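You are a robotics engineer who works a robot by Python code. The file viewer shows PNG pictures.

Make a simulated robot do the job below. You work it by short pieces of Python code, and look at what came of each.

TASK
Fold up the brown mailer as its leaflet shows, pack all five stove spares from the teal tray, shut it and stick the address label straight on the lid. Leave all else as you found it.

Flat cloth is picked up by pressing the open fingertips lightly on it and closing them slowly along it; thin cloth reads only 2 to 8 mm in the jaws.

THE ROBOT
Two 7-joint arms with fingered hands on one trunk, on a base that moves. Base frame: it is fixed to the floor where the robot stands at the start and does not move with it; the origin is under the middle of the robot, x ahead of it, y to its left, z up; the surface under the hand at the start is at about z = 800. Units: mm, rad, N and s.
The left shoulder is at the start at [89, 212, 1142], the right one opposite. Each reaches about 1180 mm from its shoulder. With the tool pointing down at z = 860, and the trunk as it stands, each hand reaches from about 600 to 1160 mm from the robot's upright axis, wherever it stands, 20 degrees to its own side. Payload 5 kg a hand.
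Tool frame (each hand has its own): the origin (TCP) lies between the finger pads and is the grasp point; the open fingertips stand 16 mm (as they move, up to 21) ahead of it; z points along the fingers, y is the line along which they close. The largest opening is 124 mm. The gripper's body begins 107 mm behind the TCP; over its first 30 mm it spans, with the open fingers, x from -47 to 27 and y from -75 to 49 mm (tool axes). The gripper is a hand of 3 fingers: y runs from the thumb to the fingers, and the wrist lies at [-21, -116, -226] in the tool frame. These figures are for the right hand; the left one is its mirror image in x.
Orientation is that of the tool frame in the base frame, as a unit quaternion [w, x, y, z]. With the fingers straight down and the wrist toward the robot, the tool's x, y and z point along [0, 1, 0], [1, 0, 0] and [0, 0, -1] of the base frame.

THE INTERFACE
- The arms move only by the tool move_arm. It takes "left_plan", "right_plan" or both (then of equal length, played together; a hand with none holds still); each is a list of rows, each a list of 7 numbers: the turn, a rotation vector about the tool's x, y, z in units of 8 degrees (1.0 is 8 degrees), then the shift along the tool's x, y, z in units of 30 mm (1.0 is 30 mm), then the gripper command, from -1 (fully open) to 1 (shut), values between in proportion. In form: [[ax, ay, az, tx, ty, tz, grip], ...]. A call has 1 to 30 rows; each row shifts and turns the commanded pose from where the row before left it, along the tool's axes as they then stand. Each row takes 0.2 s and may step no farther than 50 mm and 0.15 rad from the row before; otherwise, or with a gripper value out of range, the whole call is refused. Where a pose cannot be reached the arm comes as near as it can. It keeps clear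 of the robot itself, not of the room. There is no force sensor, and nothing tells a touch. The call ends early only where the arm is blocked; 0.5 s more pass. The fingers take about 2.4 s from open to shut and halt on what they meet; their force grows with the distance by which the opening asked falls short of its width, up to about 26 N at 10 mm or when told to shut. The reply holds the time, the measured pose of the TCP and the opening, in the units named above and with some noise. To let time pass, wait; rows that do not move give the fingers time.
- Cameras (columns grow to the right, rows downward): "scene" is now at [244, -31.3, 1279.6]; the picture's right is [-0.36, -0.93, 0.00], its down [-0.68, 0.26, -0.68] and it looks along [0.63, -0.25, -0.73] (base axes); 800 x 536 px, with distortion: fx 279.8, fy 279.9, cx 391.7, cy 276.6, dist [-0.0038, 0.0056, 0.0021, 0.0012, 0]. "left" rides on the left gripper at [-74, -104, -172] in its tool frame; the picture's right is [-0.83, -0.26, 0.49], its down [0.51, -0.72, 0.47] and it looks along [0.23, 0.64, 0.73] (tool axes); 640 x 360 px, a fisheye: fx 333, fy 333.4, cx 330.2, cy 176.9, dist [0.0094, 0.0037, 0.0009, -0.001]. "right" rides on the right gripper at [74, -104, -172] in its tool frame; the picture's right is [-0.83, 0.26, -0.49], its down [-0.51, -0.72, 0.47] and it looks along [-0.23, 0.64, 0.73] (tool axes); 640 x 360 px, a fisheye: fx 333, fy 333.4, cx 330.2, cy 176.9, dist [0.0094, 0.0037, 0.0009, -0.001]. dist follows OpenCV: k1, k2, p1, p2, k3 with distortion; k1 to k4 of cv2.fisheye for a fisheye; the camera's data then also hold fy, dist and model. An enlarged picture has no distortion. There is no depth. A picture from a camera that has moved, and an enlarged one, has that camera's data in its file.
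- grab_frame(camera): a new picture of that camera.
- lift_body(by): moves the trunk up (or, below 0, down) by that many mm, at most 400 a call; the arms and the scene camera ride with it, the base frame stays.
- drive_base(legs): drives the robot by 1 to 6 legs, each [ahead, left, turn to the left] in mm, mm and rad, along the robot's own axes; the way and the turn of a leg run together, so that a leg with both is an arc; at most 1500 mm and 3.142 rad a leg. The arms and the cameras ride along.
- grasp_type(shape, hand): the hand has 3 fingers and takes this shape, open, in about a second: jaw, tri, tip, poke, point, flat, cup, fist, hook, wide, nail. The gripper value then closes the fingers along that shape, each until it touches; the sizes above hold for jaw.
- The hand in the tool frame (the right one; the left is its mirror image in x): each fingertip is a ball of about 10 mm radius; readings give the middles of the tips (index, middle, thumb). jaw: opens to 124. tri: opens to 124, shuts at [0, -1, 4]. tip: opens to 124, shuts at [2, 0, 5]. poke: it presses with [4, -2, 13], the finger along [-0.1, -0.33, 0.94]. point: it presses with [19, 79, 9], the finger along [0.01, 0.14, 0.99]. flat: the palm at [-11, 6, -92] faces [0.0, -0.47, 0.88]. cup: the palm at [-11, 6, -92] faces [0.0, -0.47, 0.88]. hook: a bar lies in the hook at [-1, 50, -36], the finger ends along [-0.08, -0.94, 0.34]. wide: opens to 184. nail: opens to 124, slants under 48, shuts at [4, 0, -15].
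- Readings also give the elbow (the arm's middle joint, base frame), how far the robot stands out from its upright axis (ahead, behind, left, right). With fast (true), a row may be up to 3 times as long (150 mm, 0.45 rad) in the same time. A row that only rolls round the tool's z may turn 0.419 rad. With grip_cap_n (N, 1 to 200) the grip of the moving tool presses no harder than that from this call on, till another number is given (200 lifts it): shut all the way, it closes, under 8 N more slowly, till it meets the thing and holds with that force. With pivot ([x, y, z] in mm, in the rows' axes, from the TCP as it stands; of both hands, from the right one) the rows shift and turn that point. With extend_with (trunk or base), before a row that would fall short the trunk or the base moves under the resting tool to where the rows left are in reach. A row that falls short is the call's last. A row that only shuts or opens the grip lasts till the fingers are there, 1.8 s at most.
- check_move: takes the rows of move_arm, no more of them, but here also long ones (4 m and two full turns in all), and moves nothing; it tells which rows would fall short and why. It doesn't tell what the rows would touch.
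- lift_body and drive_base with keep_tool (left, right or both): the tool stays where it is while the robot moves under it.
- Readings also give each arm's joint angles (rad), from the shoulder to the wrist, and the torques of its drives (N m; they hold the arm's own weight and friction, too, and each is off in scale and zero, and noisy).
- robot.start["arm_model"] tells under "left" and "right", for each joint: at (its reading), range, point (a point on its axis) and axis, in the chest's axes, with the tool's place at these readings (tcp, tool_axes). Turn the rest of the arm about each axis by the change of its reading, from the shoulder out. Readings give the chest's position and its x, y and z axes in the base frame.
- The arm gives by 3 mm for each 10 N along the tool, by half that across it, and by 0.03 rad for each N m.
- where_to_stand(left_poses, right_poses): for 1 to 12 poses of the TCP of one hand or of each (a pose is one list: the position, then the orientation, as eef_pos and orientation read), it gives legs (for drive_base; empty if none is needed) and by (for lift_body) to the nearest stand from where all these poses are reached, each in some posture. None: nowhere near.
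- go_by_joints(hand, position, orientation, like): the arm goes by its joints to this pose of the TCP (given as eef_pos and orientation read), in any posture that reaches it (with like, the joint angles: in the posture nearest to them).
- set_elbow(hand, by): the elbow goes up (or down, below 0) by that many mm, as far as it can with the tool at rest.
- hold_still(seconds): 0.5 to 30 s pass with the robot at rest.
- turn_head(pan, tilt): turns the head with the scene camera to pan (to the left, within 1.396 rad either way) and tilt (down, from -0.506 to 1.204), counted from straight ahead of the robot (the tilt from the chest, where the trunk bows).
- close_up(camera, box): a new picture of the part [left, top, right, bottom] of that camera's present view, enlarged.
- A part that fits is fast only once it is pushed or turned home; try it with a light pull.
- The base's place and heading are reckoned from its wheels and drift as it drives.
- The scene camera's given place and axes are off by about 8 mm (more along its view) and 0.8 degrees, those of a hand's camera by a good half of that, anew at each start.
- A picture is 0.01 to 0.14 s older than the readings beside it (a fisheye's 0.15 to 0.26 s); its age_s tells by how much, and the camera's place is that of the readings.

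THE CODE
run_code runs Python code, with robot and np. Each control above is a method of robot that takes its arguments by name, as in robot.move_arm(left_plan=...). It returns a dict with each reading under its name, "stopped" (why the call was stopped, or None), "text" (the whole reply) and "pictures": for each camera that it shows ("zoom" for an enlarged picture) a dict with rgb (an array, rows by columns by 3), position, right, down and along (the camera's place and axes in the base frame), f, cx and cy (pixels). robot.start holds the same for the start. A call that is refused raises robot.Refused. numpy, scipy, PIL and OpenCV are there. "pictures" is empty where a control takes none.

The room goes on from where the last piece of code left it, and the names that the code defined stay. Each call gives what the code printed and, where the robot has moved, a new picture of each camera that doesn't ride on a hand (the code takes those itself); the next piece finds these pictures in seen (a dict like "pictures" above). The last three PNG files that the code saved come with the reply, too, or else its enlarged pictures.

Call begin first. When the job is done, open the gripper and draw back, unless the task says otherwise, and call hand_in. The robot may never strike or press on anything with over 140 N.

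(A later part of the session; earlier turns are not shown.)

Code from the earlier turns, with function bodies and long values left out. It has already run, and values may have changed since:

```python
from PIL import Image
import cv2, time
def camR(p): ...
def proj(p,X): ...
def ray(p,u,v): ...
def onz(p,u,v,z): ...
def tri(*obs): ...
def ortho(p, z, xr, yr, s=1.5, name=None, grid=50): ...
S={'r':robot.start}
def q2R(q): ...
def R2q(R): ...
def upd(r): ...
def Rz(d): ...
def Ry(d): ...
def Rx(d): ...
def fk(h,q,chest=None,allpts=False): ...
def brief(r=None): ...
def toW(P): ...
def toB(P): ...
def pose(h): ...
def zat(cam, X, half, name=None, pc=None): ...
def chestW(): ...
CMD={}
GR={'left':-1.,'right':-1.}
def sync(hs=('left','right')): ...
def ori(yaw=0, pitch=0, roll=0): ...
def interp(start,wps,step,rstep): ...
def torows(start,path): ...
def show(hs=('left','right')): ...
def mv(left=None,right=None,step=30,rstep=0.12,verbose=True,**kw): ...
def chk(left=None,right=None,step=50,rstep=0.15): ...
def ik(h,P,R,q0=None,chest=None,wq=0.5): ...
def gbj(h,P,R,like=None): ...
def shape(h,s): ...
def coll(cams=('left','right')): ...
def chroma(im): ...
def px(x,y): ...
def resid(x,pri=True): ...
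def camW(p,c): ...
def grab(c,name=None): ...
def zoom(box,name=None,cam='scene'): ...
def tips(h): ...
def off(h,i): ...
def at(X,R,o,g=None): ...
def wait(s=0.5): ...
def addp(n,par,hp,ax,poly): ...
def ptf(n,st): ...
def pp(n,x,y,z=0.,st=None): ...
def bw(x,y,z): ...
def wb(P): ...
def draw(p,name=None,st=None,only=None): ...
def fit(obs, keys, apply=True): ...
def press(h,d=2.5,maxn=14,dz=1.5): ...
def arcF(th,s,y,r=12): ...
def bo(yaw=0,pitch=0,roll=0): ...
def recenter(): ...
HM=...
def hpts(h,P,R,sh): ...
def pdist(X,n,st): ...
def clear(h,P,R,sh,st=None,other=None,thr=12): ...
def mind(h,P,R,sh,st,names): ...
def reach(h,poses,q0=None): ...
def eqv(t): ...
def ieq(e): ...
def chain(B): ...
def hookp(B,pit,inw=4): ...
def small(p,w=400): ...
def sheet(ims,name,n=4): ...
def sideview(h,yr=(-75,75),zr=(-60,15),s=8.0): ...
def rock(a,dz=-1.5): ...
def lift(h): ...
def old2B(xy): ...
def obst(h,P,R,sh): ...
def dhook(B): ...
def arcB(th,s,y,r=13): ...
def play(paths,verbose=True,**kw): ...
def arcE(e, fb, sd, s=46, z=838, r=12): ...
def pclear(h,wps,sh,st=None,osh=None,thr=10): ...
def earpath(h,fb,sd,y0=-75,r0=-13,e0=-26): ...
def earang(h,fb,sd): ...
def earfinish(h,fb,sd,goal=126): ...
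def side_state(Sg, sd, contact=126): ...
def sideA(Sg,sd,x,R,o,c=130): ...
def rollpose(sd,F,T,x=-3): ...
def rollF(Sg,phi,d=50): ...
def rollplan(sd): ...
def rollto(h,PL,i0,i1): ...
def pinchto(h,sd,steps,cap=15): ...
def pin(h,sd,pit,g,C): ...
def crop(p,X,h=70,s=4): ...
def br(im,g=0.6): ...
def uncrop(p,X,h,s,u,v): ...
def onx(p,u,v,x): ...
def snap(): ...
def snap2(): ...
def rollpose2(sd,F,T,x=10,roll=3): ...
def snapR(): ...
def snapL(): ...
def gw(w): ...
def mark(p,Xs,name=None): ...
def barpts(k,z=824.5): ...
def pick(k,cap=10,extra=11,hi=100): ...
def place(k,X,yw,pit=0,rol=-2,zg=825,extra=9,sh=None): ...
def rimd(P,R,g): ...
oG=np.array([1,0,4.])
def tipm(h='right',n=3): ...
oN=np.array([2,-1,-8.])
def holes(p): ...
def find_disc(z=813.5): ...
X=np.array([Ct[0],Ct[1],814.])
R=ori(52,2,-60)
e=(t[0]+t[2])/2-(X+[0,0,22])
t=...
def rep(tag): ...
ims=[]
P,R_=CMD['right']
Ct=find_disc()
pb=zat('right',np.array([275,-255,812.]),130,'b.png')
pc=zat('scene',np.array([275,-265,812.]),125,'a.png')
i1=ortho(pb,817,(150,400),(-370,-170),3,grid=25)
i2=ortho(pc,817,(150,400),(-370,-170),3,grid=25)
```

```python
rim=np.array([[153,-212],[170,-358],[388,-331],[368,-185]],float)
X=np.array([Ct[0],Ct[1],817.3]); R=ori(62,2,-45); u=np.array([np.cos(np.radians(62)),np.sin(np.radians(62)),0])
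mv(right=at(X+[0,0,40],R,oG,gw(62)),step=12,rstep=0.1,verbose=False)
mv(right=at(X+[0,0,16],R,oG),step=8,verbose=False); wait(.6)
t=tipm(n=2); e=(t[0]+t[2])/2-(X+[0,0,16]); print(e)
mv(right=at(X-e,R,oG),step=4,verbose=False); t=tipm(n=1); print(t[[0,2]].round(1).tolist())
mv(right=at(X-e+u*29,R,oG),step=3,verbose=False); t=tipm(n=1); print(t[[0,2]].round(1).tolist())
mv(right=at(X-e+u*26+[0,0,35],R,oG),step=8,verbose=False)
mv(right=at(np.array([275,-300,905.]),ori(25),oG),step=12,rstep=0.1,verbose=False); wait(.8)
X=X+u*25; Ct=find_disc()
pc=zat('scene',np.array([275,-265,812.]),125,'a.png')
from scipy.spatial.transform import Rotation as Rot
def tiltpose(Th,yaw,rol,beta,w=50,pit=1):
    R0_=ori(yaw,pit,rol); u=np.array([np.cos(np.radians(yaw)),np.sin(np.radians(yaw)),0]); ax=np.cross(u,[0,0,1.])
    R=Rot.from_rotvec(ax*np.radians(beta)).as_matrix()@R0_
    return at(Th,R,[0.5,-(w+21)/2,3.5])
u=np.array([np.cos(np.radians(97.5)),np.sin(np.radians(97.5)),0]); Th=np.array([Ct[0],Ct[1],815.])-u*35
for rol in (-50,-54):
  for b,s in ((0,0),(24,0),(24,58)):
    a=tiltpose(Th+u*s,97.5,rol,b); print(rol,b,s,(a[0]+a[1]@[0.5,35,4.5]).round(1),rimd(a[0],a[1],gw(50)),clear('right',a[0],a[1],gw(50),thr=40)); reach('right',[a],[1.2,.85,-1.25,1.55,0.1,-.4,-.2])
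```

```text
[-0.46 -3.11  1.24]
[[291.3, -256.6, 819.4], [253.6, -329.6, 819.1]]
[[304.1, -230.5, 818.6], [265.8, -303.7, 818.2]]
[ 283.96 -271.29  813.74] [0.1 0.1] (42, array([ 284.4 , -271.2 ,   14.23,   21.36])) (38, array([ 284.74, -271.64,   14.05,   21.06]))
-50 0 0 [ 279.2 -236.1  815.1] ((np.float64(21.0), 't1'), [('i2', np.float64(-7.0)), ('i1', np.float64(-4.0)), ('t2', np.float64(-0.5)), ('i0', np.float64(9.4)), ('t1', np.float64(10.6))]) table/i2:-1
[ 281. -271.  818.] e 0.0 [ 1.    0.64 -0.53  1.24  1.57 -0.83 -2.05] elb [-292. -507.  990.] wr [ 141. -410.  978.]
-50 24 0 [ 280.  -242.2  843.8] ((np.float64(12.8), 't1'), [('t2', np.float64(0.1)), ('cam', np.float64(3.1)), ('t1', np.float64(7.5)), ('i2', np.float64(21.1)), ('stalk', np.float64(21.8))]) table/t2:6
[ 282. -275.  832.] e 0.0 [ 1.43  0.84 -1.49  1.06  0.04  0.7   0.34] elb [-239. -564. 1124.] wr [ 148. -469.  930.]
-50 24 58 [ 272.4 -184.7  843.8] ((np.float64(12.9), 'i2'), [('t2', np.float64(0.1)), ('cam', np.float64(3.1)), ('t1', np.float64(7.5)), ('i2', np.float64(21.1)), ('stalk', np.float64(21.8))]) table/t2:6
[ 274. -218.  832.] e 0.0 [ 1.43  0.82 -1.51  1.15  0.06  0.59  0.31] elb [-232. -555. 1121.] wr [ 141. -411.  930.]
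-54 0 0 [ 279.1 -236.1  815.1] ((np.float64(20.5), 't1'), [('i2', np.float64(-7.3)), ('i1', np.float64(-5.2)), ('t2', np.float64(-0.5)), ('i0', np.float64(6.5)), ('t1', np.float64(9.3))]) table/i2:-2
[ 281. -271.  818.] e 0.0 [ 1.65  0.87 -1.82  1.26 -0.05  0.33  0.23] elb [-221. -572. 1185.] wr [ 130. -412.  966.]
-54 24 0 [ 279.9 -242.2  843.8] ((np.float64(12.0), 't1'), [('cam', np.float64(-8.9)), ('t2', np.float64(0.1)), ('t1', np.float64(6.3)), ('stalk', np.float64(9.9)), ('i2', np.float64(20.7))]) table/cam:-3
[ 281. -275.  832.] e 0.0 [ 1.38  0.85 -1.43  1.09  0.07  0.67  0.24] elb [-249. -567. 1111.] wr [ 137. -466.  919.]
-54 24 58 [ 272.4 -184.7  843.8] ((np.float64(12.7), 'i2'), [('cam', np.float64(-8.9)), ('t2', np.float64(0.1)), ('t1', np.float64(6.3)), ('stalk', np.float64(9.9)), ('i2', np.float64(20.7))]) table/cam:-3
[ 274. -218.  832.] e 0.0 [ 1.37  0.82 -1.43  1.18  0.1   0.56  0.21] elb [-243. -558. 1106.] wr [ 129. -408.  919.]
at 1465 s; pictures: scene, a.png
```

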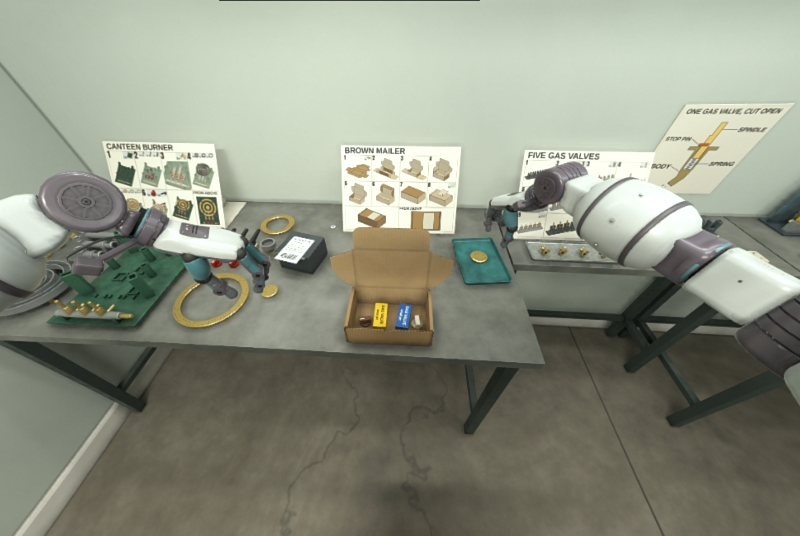

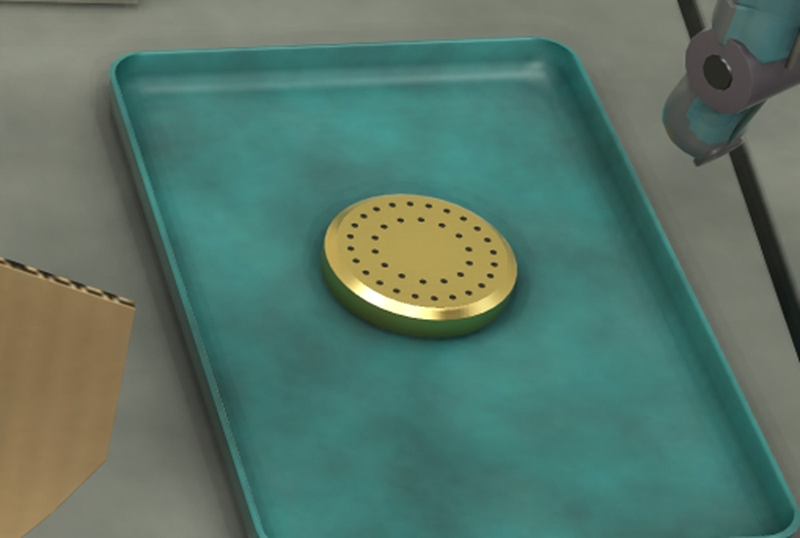

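```python
YW=85; RO=-53
u=np.array([np.cos(np.radians(YW)),np.sin(np.radians(YW)),0]); X=np.array([Ct[0],Ct[1],814.])
R=ori(YW,0.5,RO)
ws=[at(X+[-5,0,55],R,oG,gw(63)),at(X+[0,0,20],R,oG)]
Th=X-u*35
chk(right=ws+[at(X,R,oG),tiltpose(Th,YW,RO,9),tiltpose(Th,YW,RO,17),tiltpose(Th+62*u,YW,RO,17)])
mv(right=ws[0],step=12,rstep=0.1,verbose=False); mv(right=ws[1],step=8); wait(.6)
t=tipm(); print(t[[0,2]].round(1)); e=(t[0]+t[2])/2-(X+[0,0,20]); print(e)
for dz in (5,1,-2):
    mv(right=at(X-e+[0,0,dz],R,oG),step=4,verbose=False); t=tipm(n=2); print(dz,t[[0,2]].round(1).tolist(),((t[0]+t[2])/2-X).round(1))
    if dz==5: e[:2]+=((t[0]+t[2])/2-X)[:2]
pb=zat('right',X+[0,20,0],70,'b.png')
```

```text
every row is in reach
right fingertips at the last pose, as now bent (base frame): [[874.0, -511.0, 838.0], [832.0, -568.0, 869.0], [872.0, -589.0, 814.0]]
R P [ 281.2 -273.3  837.6] err [-0.2 -2.2  0.4] aerr [ 0.   0.1 -0.3] w 62.2 tip elb [-257. -589. 1132.] q [ 1.41  0.91 -1.4   1.42  1.54 -0.2  -1.42]
[[ 288.4 -233.1  836.2]
 [ 280.2 -315.3  836.8]]
[ 0.31 -2.93  2.48]
5 [[287.3, -231.6, 819.1], [279.1, -313.8, 819.7]] [-0.8 -1.4  5.4]
1 [[287.2, -228.5, 815.1], [279.1, -310.5, 815.9]] [-0.8  1.8  1.5]
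-2 [[288.6, -228.9, 813.8], [280.7, -311.8, 814.9]] [0.7 0.9 0.4]
at 1477 s; pictures: scene, b.png
```

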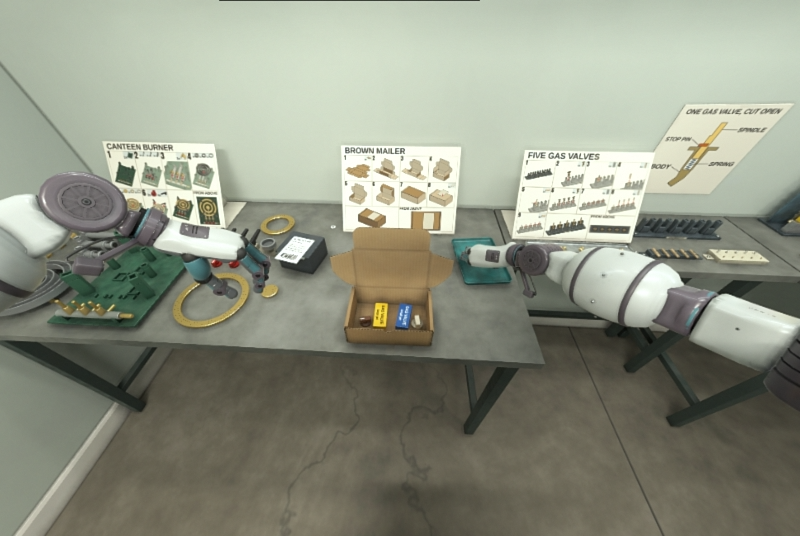

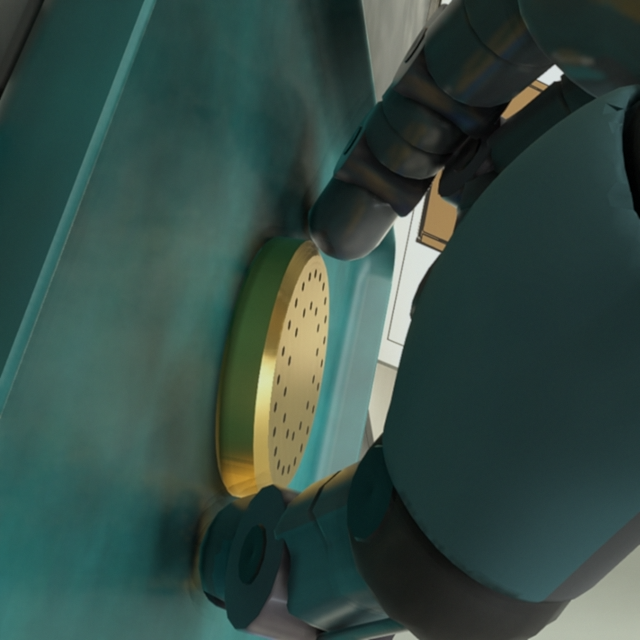

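```python
def rep(tag,Xc=None):
    t=tips('right'); print(tag,'w',S['r']['right_gripper_width'],t[[0,2]].round(1).tolist(),round(np.linalg.norm(t[0]-t[2]),1),(pose('right')[0]-CMD['right'][0]-e).round(1))
    ims.append(zat('right',(t[0]+t[2])/2,55)['rgb'][20:620,120:520])
def rotabout(Pt,ax,deg,n=1,shift=np.zeros(3)):
    P,R=CMD['right']; out=[]
    for k in range(1,n+1):
        Q=Rot.from_rotvec(np.array(ax)*np.radians(deg*k/n)).as_matrix(); out.append((Pt+Q@(P-Pt)+shift*k/n,Q@R,None))
    return out
ims=[]; ax=np.cross(u,[0,0,1.])
mv(right=(None,None,gw(56)),verbose=False,grip_cap_n=10)
P,R_=CMD['right']; mv(right=(P+[0,0,-2.5],R_),step=2.5,verbose=False)
mv(right=(None,None,1.0),verbose=False); rep('shut')
P,R_=CMD['right']; Tc=P+R_@off('right',2)
mv(right=rotabout(Tc,ax,10,5),step=30,rstep=0.04,verbose=False); rep('10')
if S['r']['right_gripper_width']>42:
    mv(right=rotabout(Tc,ax,8,4),step=30,rstep=0.04,verbose=False); rep('18')
sheet(ims,'a.png',3)
```

```text
shut w 47.8 [[287.7, -234.4, 812.8], [282.6, -302.5, 814.0]] 68.3 [-0.8  3.6  3. ]
10 w 39.4 [[286.8, -243.8, 824.3], [282.3, -297.2, 816.8]] 54.0 [-0.3  1.6  3.2]
at 1481 s; pictures: scene, a.png
```

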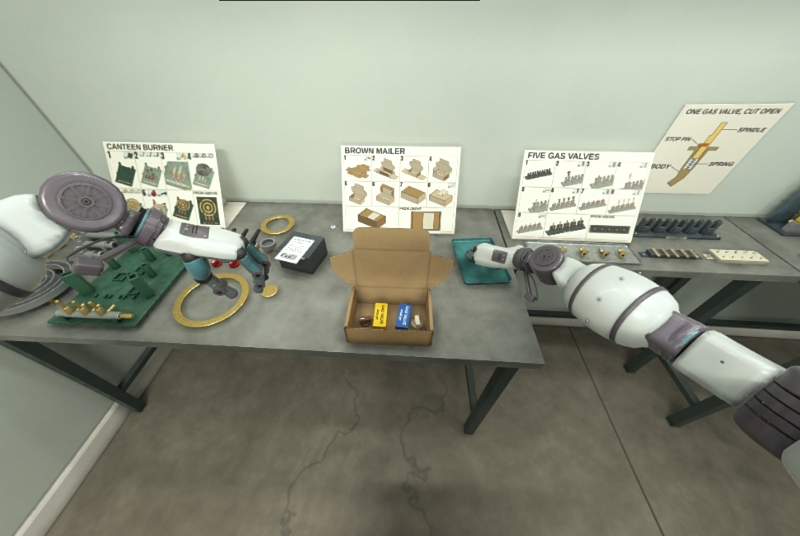

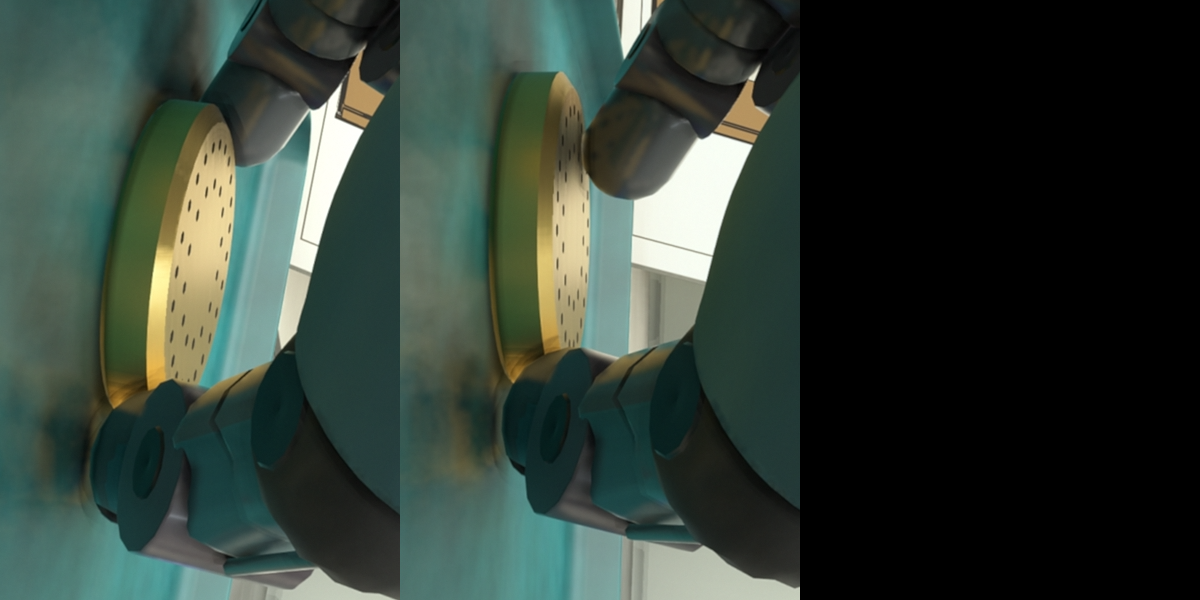

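```python
P,R_=CMD['right']; mv(right=(P+[0,0,12],R_,gw(70)),step=5,verbose=False,grip_cap_n=200); wait(.5)
mv(right=(P+[0,0,60],R_),step=10,verbose=False)
mv(right=at(np.array([265,-300,915.]),ori(30),oG,-0.6),step=12,rstep=0.1,verbose=False); wait(.5)
Ct=find_disc()
shape('right','jaw'); shape('right','nail')
ps=grab('scene'); Cs=ps['position']; print(Cs)
Pv=np.array([-20,-300,1060.]); d=Cs-Pv; d/=np.linalg.norm(d)
yw=np.degrees(np.arctan2(d[1],d[0]))-90; rl=np.degrees(np.arcsin(d[2])); print(yw,rl)
Rv=ori(yw,0,rl); print(Rv[:,0],d)
chk(right=[(np.array([100,-330,1000.]),ori(40,0,15),None),(Pv,Rv,None)])
print(clear('right',Pv,Rv,0.2,thr=60),obst('right',Pv,Rv,0.2))
```

```text
[ 286.08 -261.14  812.42] [1.2 1.2] (38, array([ 286.62, -260.29,   14.22,   21.32])) (38, array([ 284.25, -261.64,   14.05,   21.06]))
right jaw [[8.0, 71.2, 4.5], [-15.9, 67.1, 4.7], [-0.1, -71.6, 2.0]] 114.1 None
right nail [[1.3, 70.6, 2.5], [-12.5, -4.2, -51.0], [-0.1, -71.6, 2.0]] 119.3 None
[-448.32  -34.53 1452.33]
58.209561322596954 37.90283013594901
[-0.67  0.42  0.61] [-0.67  0.42  0.61]
every row is in reach
right fingertips at the last pose, as now bent (base frame): [[601.0, -595.0, 1060.0], [605.0, -681.0, 1094.0], [535.0, -721.0, 1061.0]]
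table/m2:237
at 1490 s; pictures: scene, 2289_zoom.png, 2291_zoom.png
```

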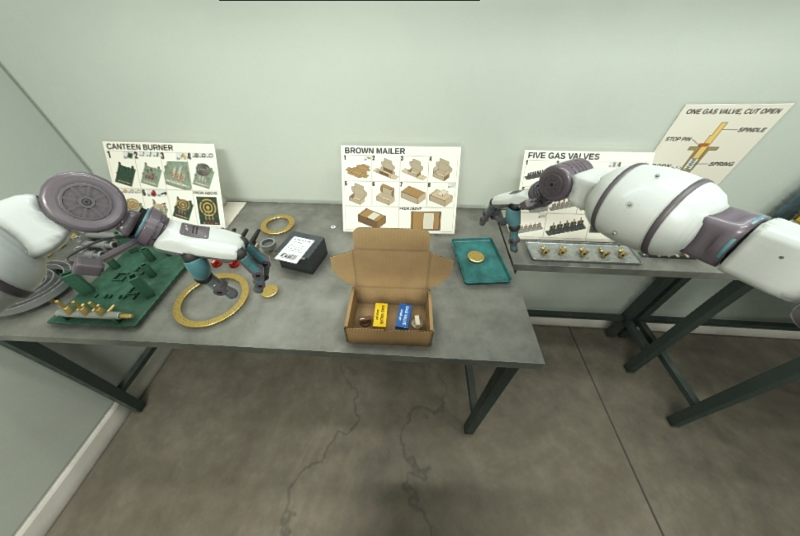

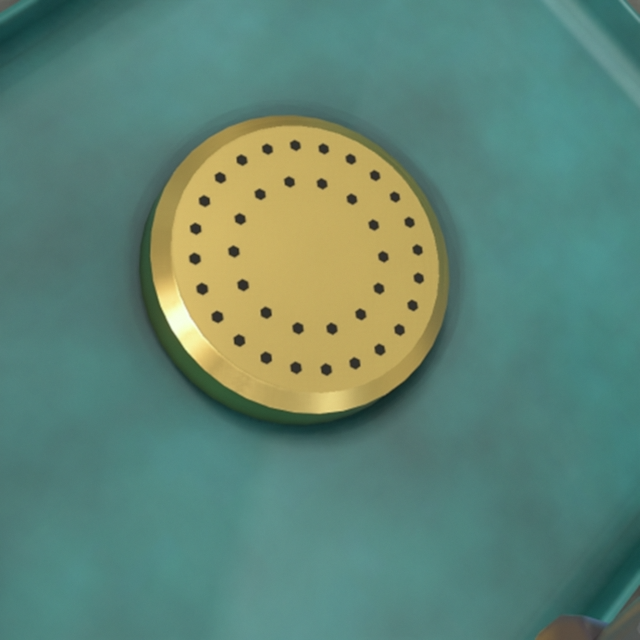

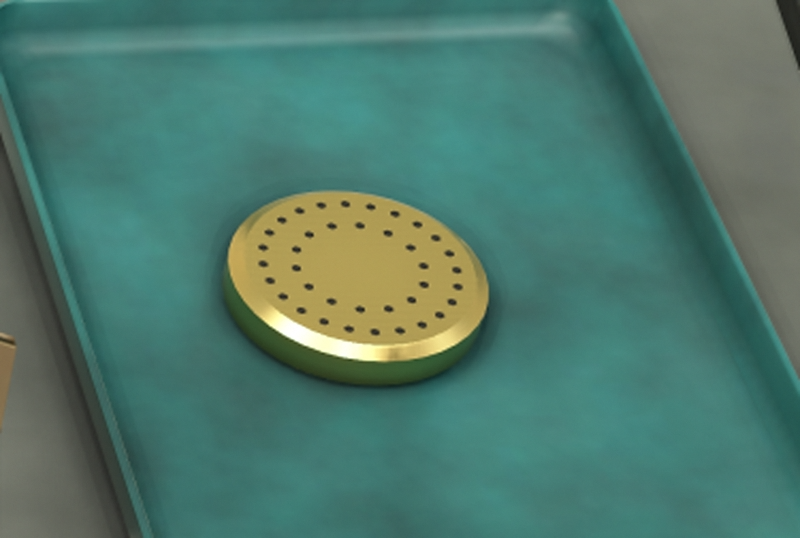

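```python
Xdisc=np.array([285.3,-261.0,813.3])
mv(right=[(np.array([100,-330,1000.]),ori(40,0,15),None),(Pv,Rv,None)],step=22,verbose=False); wait(.5)
def sideview(s=8):
    P,R=pose('right'); p=zat('scene',P+R@[0,0,-15],58)
    ys=np.arange(75,-75,-1/s); zs=np.arange(-45,18,1/s); Z,Y=np.meshgrid(zs,ys,indexing='ij')
    Xw=P+np.stack([np.full_like(Y,2.),Y,Z],-1)@R.T
    uv=proj(p,Xw).astype(np.float32); im=br(cv2.remap(np.ascontiguousarray(p['rgb']),uv[...,0],uv[...,1],cv2.INTER_CUBIC),0.8).copy()
    for i in (0,2):
        o_=off('right',i); c=(int((75-o_[1])*s),int((o_[2]+45)*s)); cv2.circle(im,c,10*s,(255,0,0),1); cv2.drawMarker(im,c,(255,0,0),cv2.MARKER_CROSS,8,1)
    return im
ims=[]
for w in (56,48):
    mv(right=(None,None,gw(w)),verbose=False); wait(1.0); ims.append(sideview())
sheet(ims,'a.png',1)
```

```text
at 1500 s; pictures: scene, a.png
```

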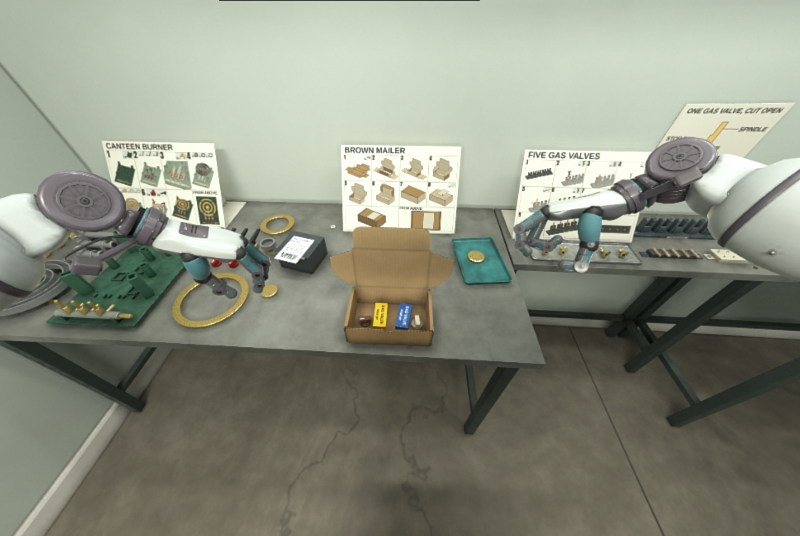

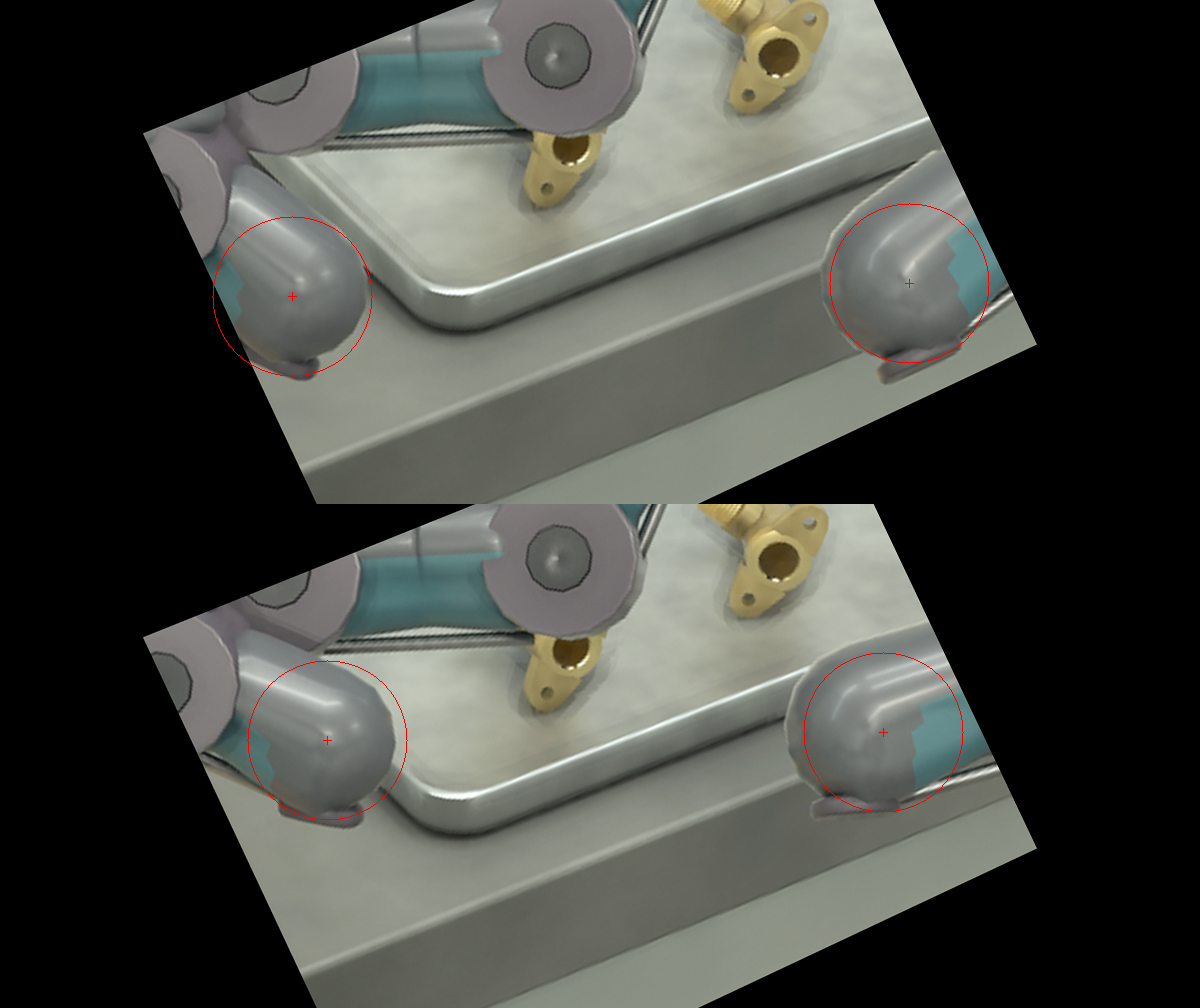

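```python
mv(right=[(np.array([100,-330,1000.]),ori(40,0,15),-0.6),at(np.array([265,-295,915.]),ori(30),oG)],step=22,verbose=False)
shape('right','jaw'); shape('right','tip'); mv(right=(None,None,gw(63)),verbose=False); wait(1.0)
X=Xdisc.copy(); Ct=find_disc()
def leanpinch(Ct,YW,RO):
    global u,X,R,e
    u=np.array([np.cos(np.radians(YW)),np.sin(np.radians(YW)),0]); X=np.array([Ct[0],Ct[1],814.]); R=ori(YW,0.5,RO)
    mv(right=at(X+[-5,0,55],R,oG,gw(63)),step=12,rstep=0.1,verbose=False); mv(right=at(X+[0,0,20],R,oG),step=8); wait(.6)
    t=tipm(); e=(t[0]+t[2])/2-(X+[0,0,20]); print(e)
    for dz in (6,1,-2):
        mv(right=at(X-e+[0,0,dz],R,oG),step=4,verbose=False); t=tipm(n=2); print(dz,t[[0,2]].round(1).tolist(),((t[0]+t[2])/2-X).round(1))
        if dz==6: e[:2]+=0.7*((t[0]+t[2])/2-X)[:2]
leanpinch(Ct,85,-54)
ims=[]; ax=np.cross(u,[0,0,1.])
mv(right=(None,None,gw(56)),verbose=False,grip_cap_n=200)
P,R_=CMD['right']; mv(right=(P+[0,0,-2.5],R_),step=2.5,verbose=False)
mv(right=(None,None,1.0),verbose=False); rep('shut')
P,R_=CMD['right']; Tc=P+R_@off('right',2)
mv(right=rotabout(Tc,ax,5,2),step=30,rstep=0.05,verbose=False); rep('5')
if S['r']['right_gripper_width']>42:
    mv(right=rotabout(Tc,ax,6,2),step=30,rstep=0.06,verbose=False); rep('11')
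sheet(ims,'a.png',3)
```

```text
right jaw [[8.6, 71.0, 4.0], [-16.5, 69.2, 4.9], [0.1, -72.5, 2.0]] 117.3 None
right tip [[0.6, 66.3, 6.1], [-12.7, -4.0, -51.2], [-0.2, -73.3, 2.4]] 112.2 None
[ 284.11 -261.99  813.08] [0.3 0.3] (38, array([ 283.96, -262.2 ,   14.17,   21.26])) (38, array([ 284.44, -261.79,   14.03,   21.07]))
R P [ 279.2 -263.1  840. ] err [-2.2 -1.3  2.8] aerr [-0.   0.  -0.2] w 62.2 tip elb [-227. -582. 1188.] q [ 1.63  0.9  -1.75  1.44  1.18 -0.03 -0.92]
[-1.07 -2.63  3.08]
6 [[288.2, -221.1, 818.5], [280.2, -304.7, 818.4]] [ 0.1 -0.9  4.5]
1 [[287.0, -219.9, 814.1], [278.4, -302.6, 815.4]] [-1.4  0.7  0.7]
-2 [[289.1, -219.9, 812.8], [281.6, -302.4, 814.9]] [ 1.2  0.8 -0.2]
shut w 30.1 [[279.1, -247.5, 817.6], [280.9, -263.5, 825.6]] 17.9 [-0.3  4.5  7.8]
5 w 10.6 [[278.6, -249.5, 813.6], [280.7, -260.4, 824.4]] 15.5 [-1.9  4.9  6.2]
at 1525 s; pictures: scene, a.png
```

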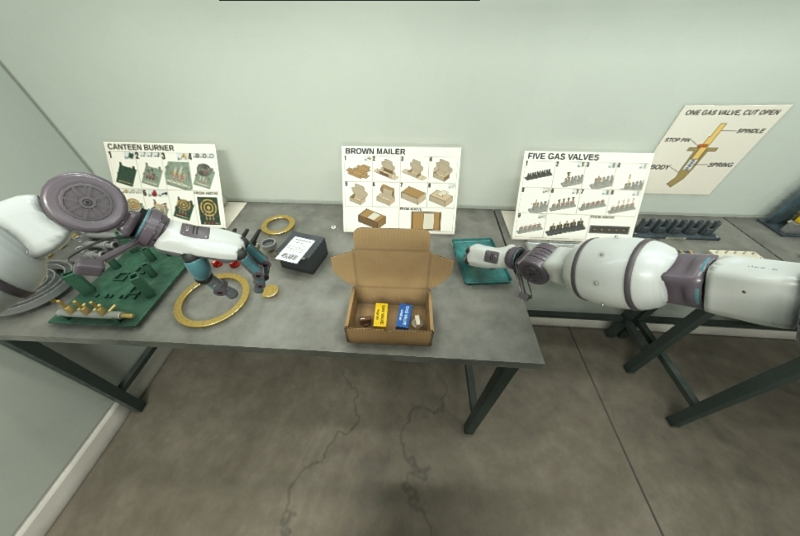

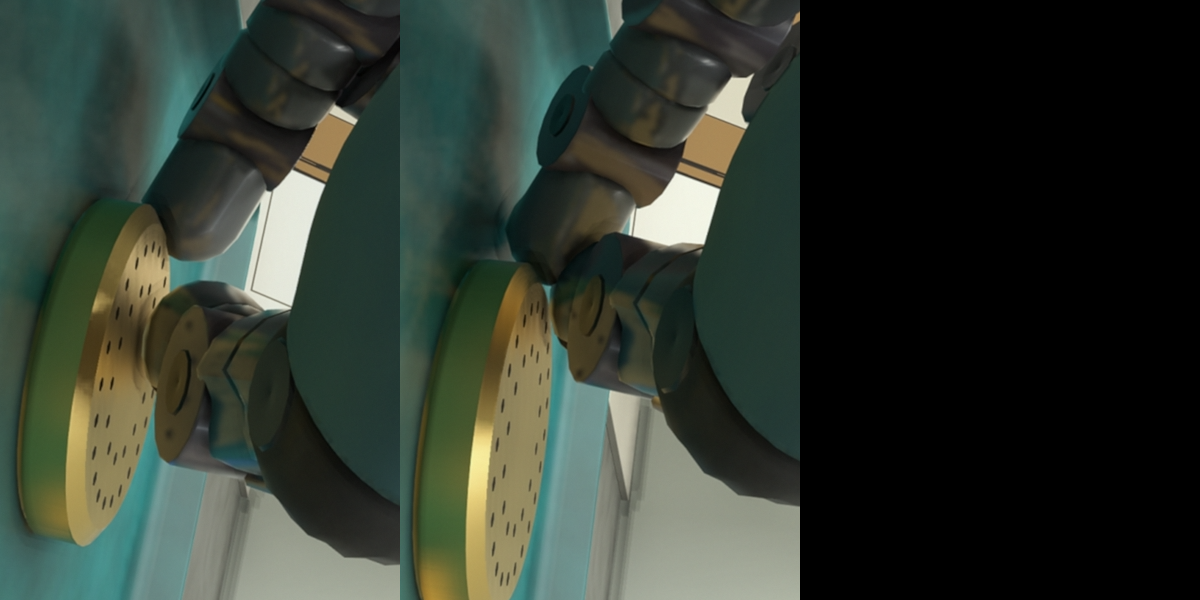

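```python
P,R_=CMD['right']; mv(right=(P+[0,0,22],R_),step=6,verbose=False,grip_cap_n=200)
mv(right=(P+[0,0,45],R_,gw(80)),step=10,verbose=False); wait(.5); print([off('right',i) for i in range(3)])
mv(right=at(np.array([265,-305,915.]),ori(30),oG,gw(63)),step=12,rstep=0.1,verbose=False); wait(1.0)
X=np.array([280,-275,813.]); Ct=find_disc()
pc=zat('scene',np.array([275,-265,812.]),125); mark(pc,[np.r_[r_,816.] for r_ in rim],'a.png')
```

```text
[array([ 0.2, 48.3,  5. ]), array([-12.9,  -4. , -55.8]), array([  0.6, -51. ,   3.1])]
[ 283.61 -291.84  814.46] [0.5 0.5] (38, array([ 284.73, -291.4 ,   14.14,   21.23])) (38, array([ 284.85, -292.77,   14.05,   21.07]))
at 1532 s; pictures: scene, a.png
```

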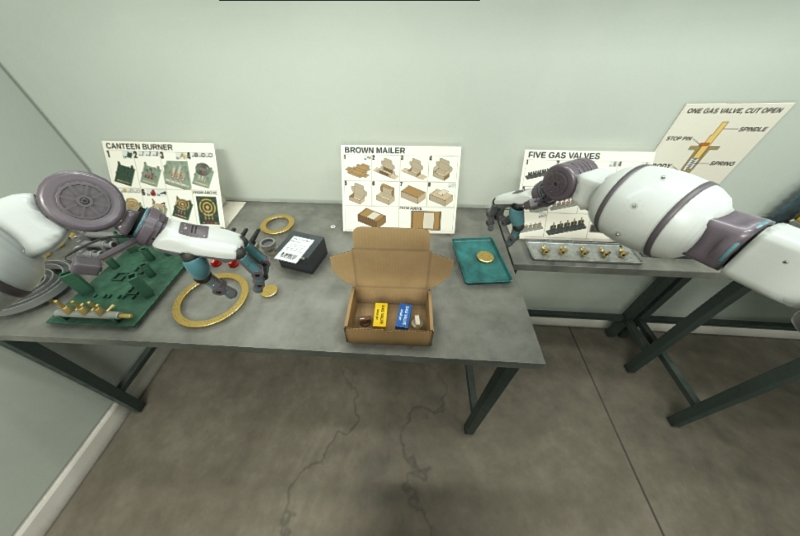

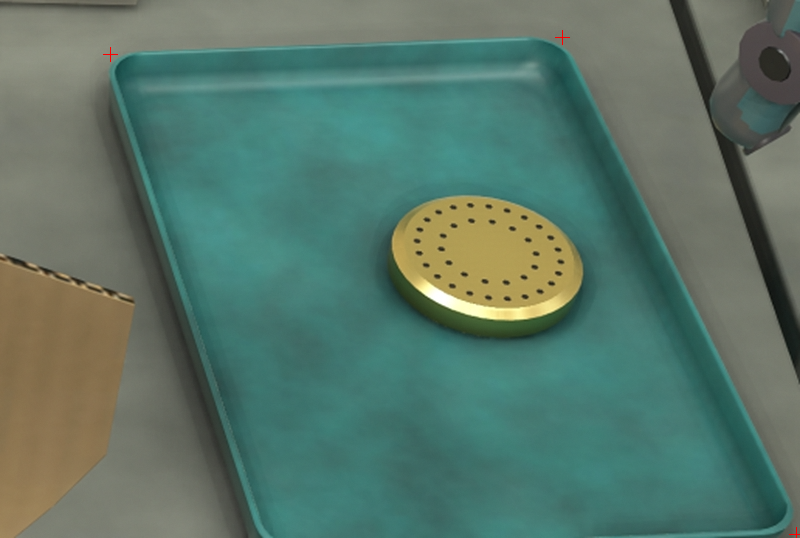

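```python
import inspect
print(pose('right'), tips('right'))
```

```text
(array([ 263.37, -307.36,  921.5 ]), array([[-0.5 ,  0.87, -0.  ],
       [ 0.87,  0.5 ,  0.  ],
       [ 0.  , -0.  , -1.  ]])) [[ 297.88 -287.95  916.62]
 [ 266.53 -320.66  977.26]
 [ 226.69 -328.44  918.38]]
at 1532 s; pictures: none, as the robot has not moved
```

```python
pr=grab('right'); ps=grab('scene')
Image.fromarray(ps['rgb']).save('a.png')
X=np.array([283.6,-291.8,813.5])
z1=zat('right',X,110); z2=zat('scene',X,160)
Image.fromarray(z1['rgb']).save('b.png'); Image.fromarray(z2['rgb']).save('c.png')
print(S['r']['right_gripper_width'], GR)
```

```text
62.4 {'left': 0.5, 'right': -0.016129032258064502}
at 1532 s; pictures: a.png, b.png, c.png
```

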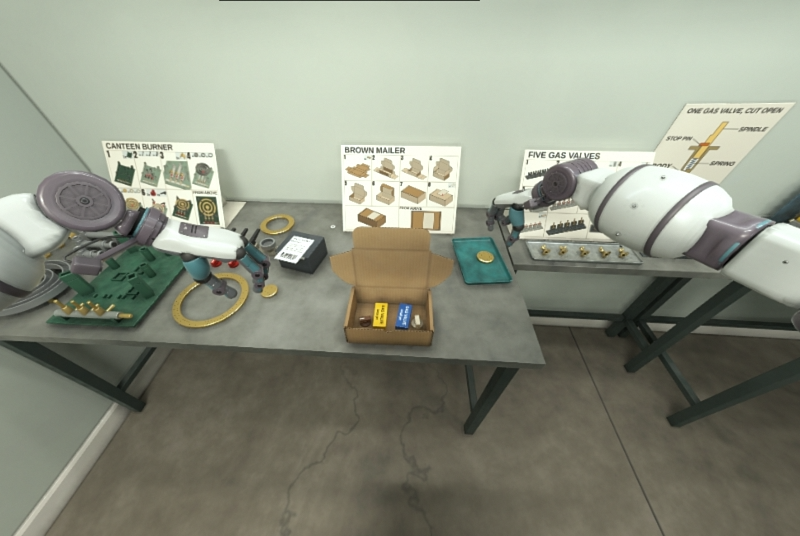

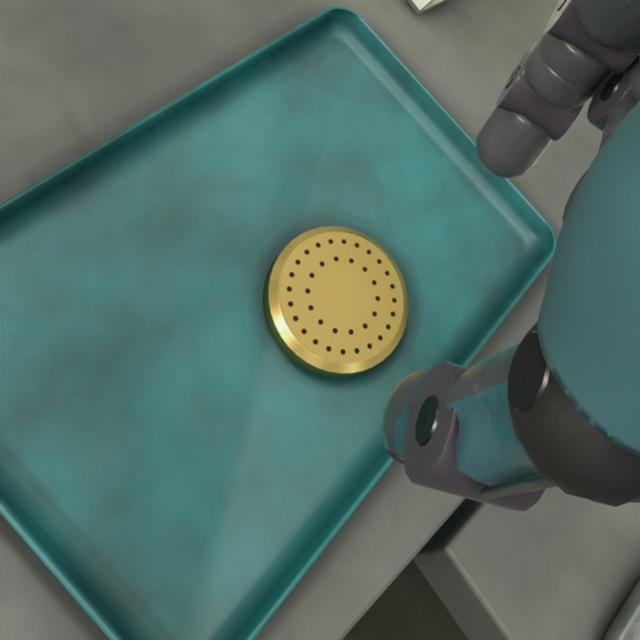

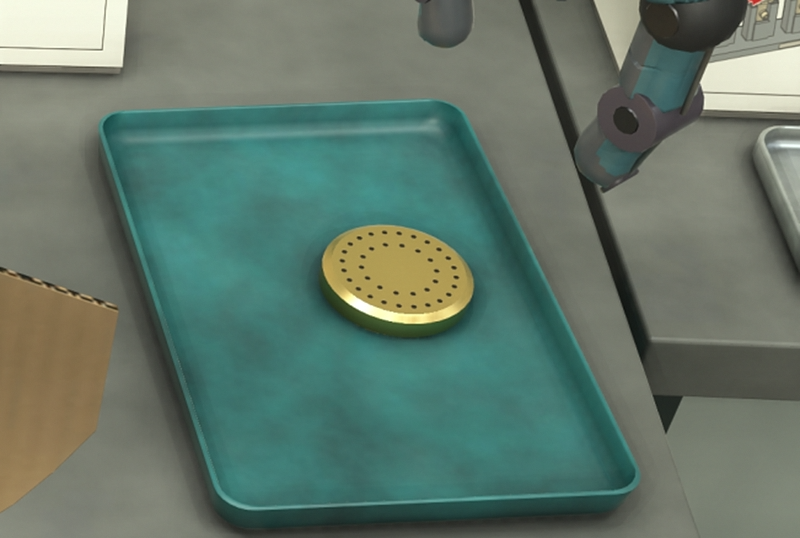

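```python
Pv=np.array([-60,-300,1130.]); Rv=ori(56,0,30)
reach('right',[(Pv,Rv),(np.array([-60,-300,1130.]),ori(56,0,15))],S['r']['right_joint angles'])
ws=[(np.array([230,-330,1000.]),ori(35),None),(Pv,Rv,None)]
chk(right=ws); pclear('right',ws,gw(63),osh=GR['left'])
print(HM['tip'],HM['nail'])
```

```text
[ -60. -300. 1130.] e 0.0 [ 1.65  1.34 -1.17  1.91  2.2  -1.21 -0.24] elb [-389. -703. 1264.] wr [ -16. -469. 1315.]
[ -60. -300. 1130.] e 0.0 [ 1.72  1.38 -1.19  2.05  1.98 -1.14 -0.2 ] elb [-404. -710. 1277.] wr [ -59. -440. 1342.]
every row is in reach
right fingertips at the last pose, as now bent (base frame): [[548.0, -625.0, 1128.0], [561.0, -684.0, 1174.0], [507.0, -696.0, 1130.0]]
table/m2:116@[ 260. -309.  931.] | other:m0/i2:507@[ -60. -300. 1130.]
{'i': [(22, 36, -95), (13, 55, -38), (7, 65, -10), (2, 71, 3)], 'm': [(-18, 45, -105), (-15, 41, -44), (-14, 6, -45), (-13, -4, -66)], 't': [(5, -37, -120), (3, -54, -60), (1, -67, -21), (0, -72, 2)]} {'i': [(22, 36, -95), (14, 66, -45), (8, 53, -19), (3.5, 33, -14)], 'm': [(-18, 45, -105), (-15, 41, -44), (-14, 6, -45), (-13, -4, -66)], 't': [(5, -37, -120), (3, -58, -68), (3, -61, -25), (3, -34, -16)]}
at 1532 s; pictures: scene
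```

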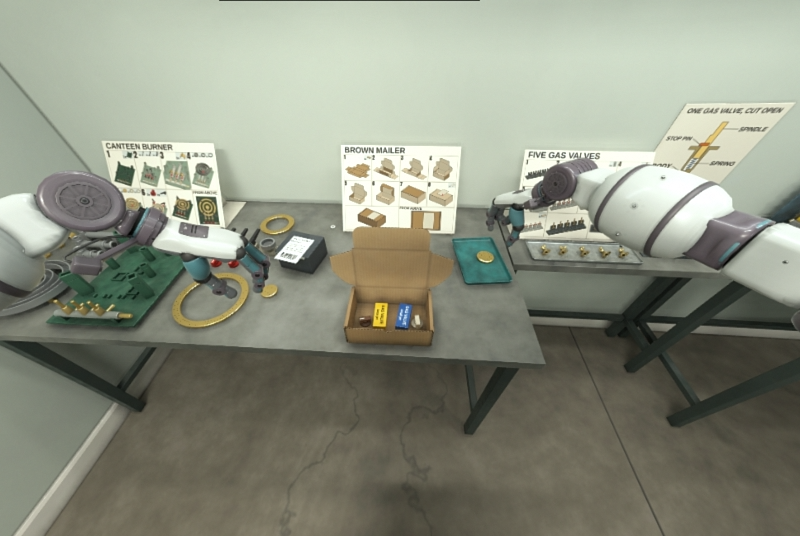

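```python
mv(right=ws,step=35)
def side(half=60,s=6):
    P,R=pose('right'); t=tips('right'); c=(t[0]+t[2])/2-R[:,2]*15
    p=zat('scene',c,half*1.1)
    ys=np.arange(-half,half,1/s); zs=np.arange(-50,25,1/s)
    Z,Y=np.meshgrid(zs,ys,indexing='ij')
    Xw=P+Y[...,None]*R[:,1]+Z[...,None]*R[:,2]+2*R[:,0]
    uv=proj(p,Xw).astype(np.float32); im=cv2.remap(np.ascontiguousarray(p['rgb']),uv[...,0],uv[...,1],cv2.INTER_CUBIC)
    im=np.clip((im/255.)**0.6*255,0,255).astype(np.uint8)
    for i in (0,2):
        o=off('right',i); cv2.circle(im,(int((o[1]+half)*s),int((o[2]+50)*s)),10*s,(255,0,0),1)
    cv2.putText(im,f"w {S['r']['right_gripper_width']} {off('right',0)} {off('right',2)}",(5,15),0,0.5,(255,255,0),1)
    return im
ims=[]
for w_ in (53,20):
    mv(right=(None,None,gw(w_)),verbose=False); wait(.6); ims.append(side())
shape('right','jaw'); shape('right','nail')
for w_ in (56,44,30,14):
    mv(right=(None,None,gw(w_)),verbose=False); wait(.8); ims.append(side())
sheet(ims,'a.png',2)
```

```text
R P [ -60.5 -299.2 1132. ] err [-0.5  0.8  2. ] aerr [ 0.1 -0.3  0. ] w 62.5 tip elb [-389. -705. 1264.] q [ 1.61  1.34 -1.14  1.92  2.2  -1.21 -0.24]
right jaw [[7.9, 66.6, 4.7], [-16.3, 62.8, 5.2], [0.2, -71.4, 1.8]] 113.0 None
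right nail [[0.9, 71.3, 2.7], [-12.4, -4.3, -54.6], [-0.2, -71.9, 1.2]] 117.6 None
at 1550 s; pictures: scene, a.png
```

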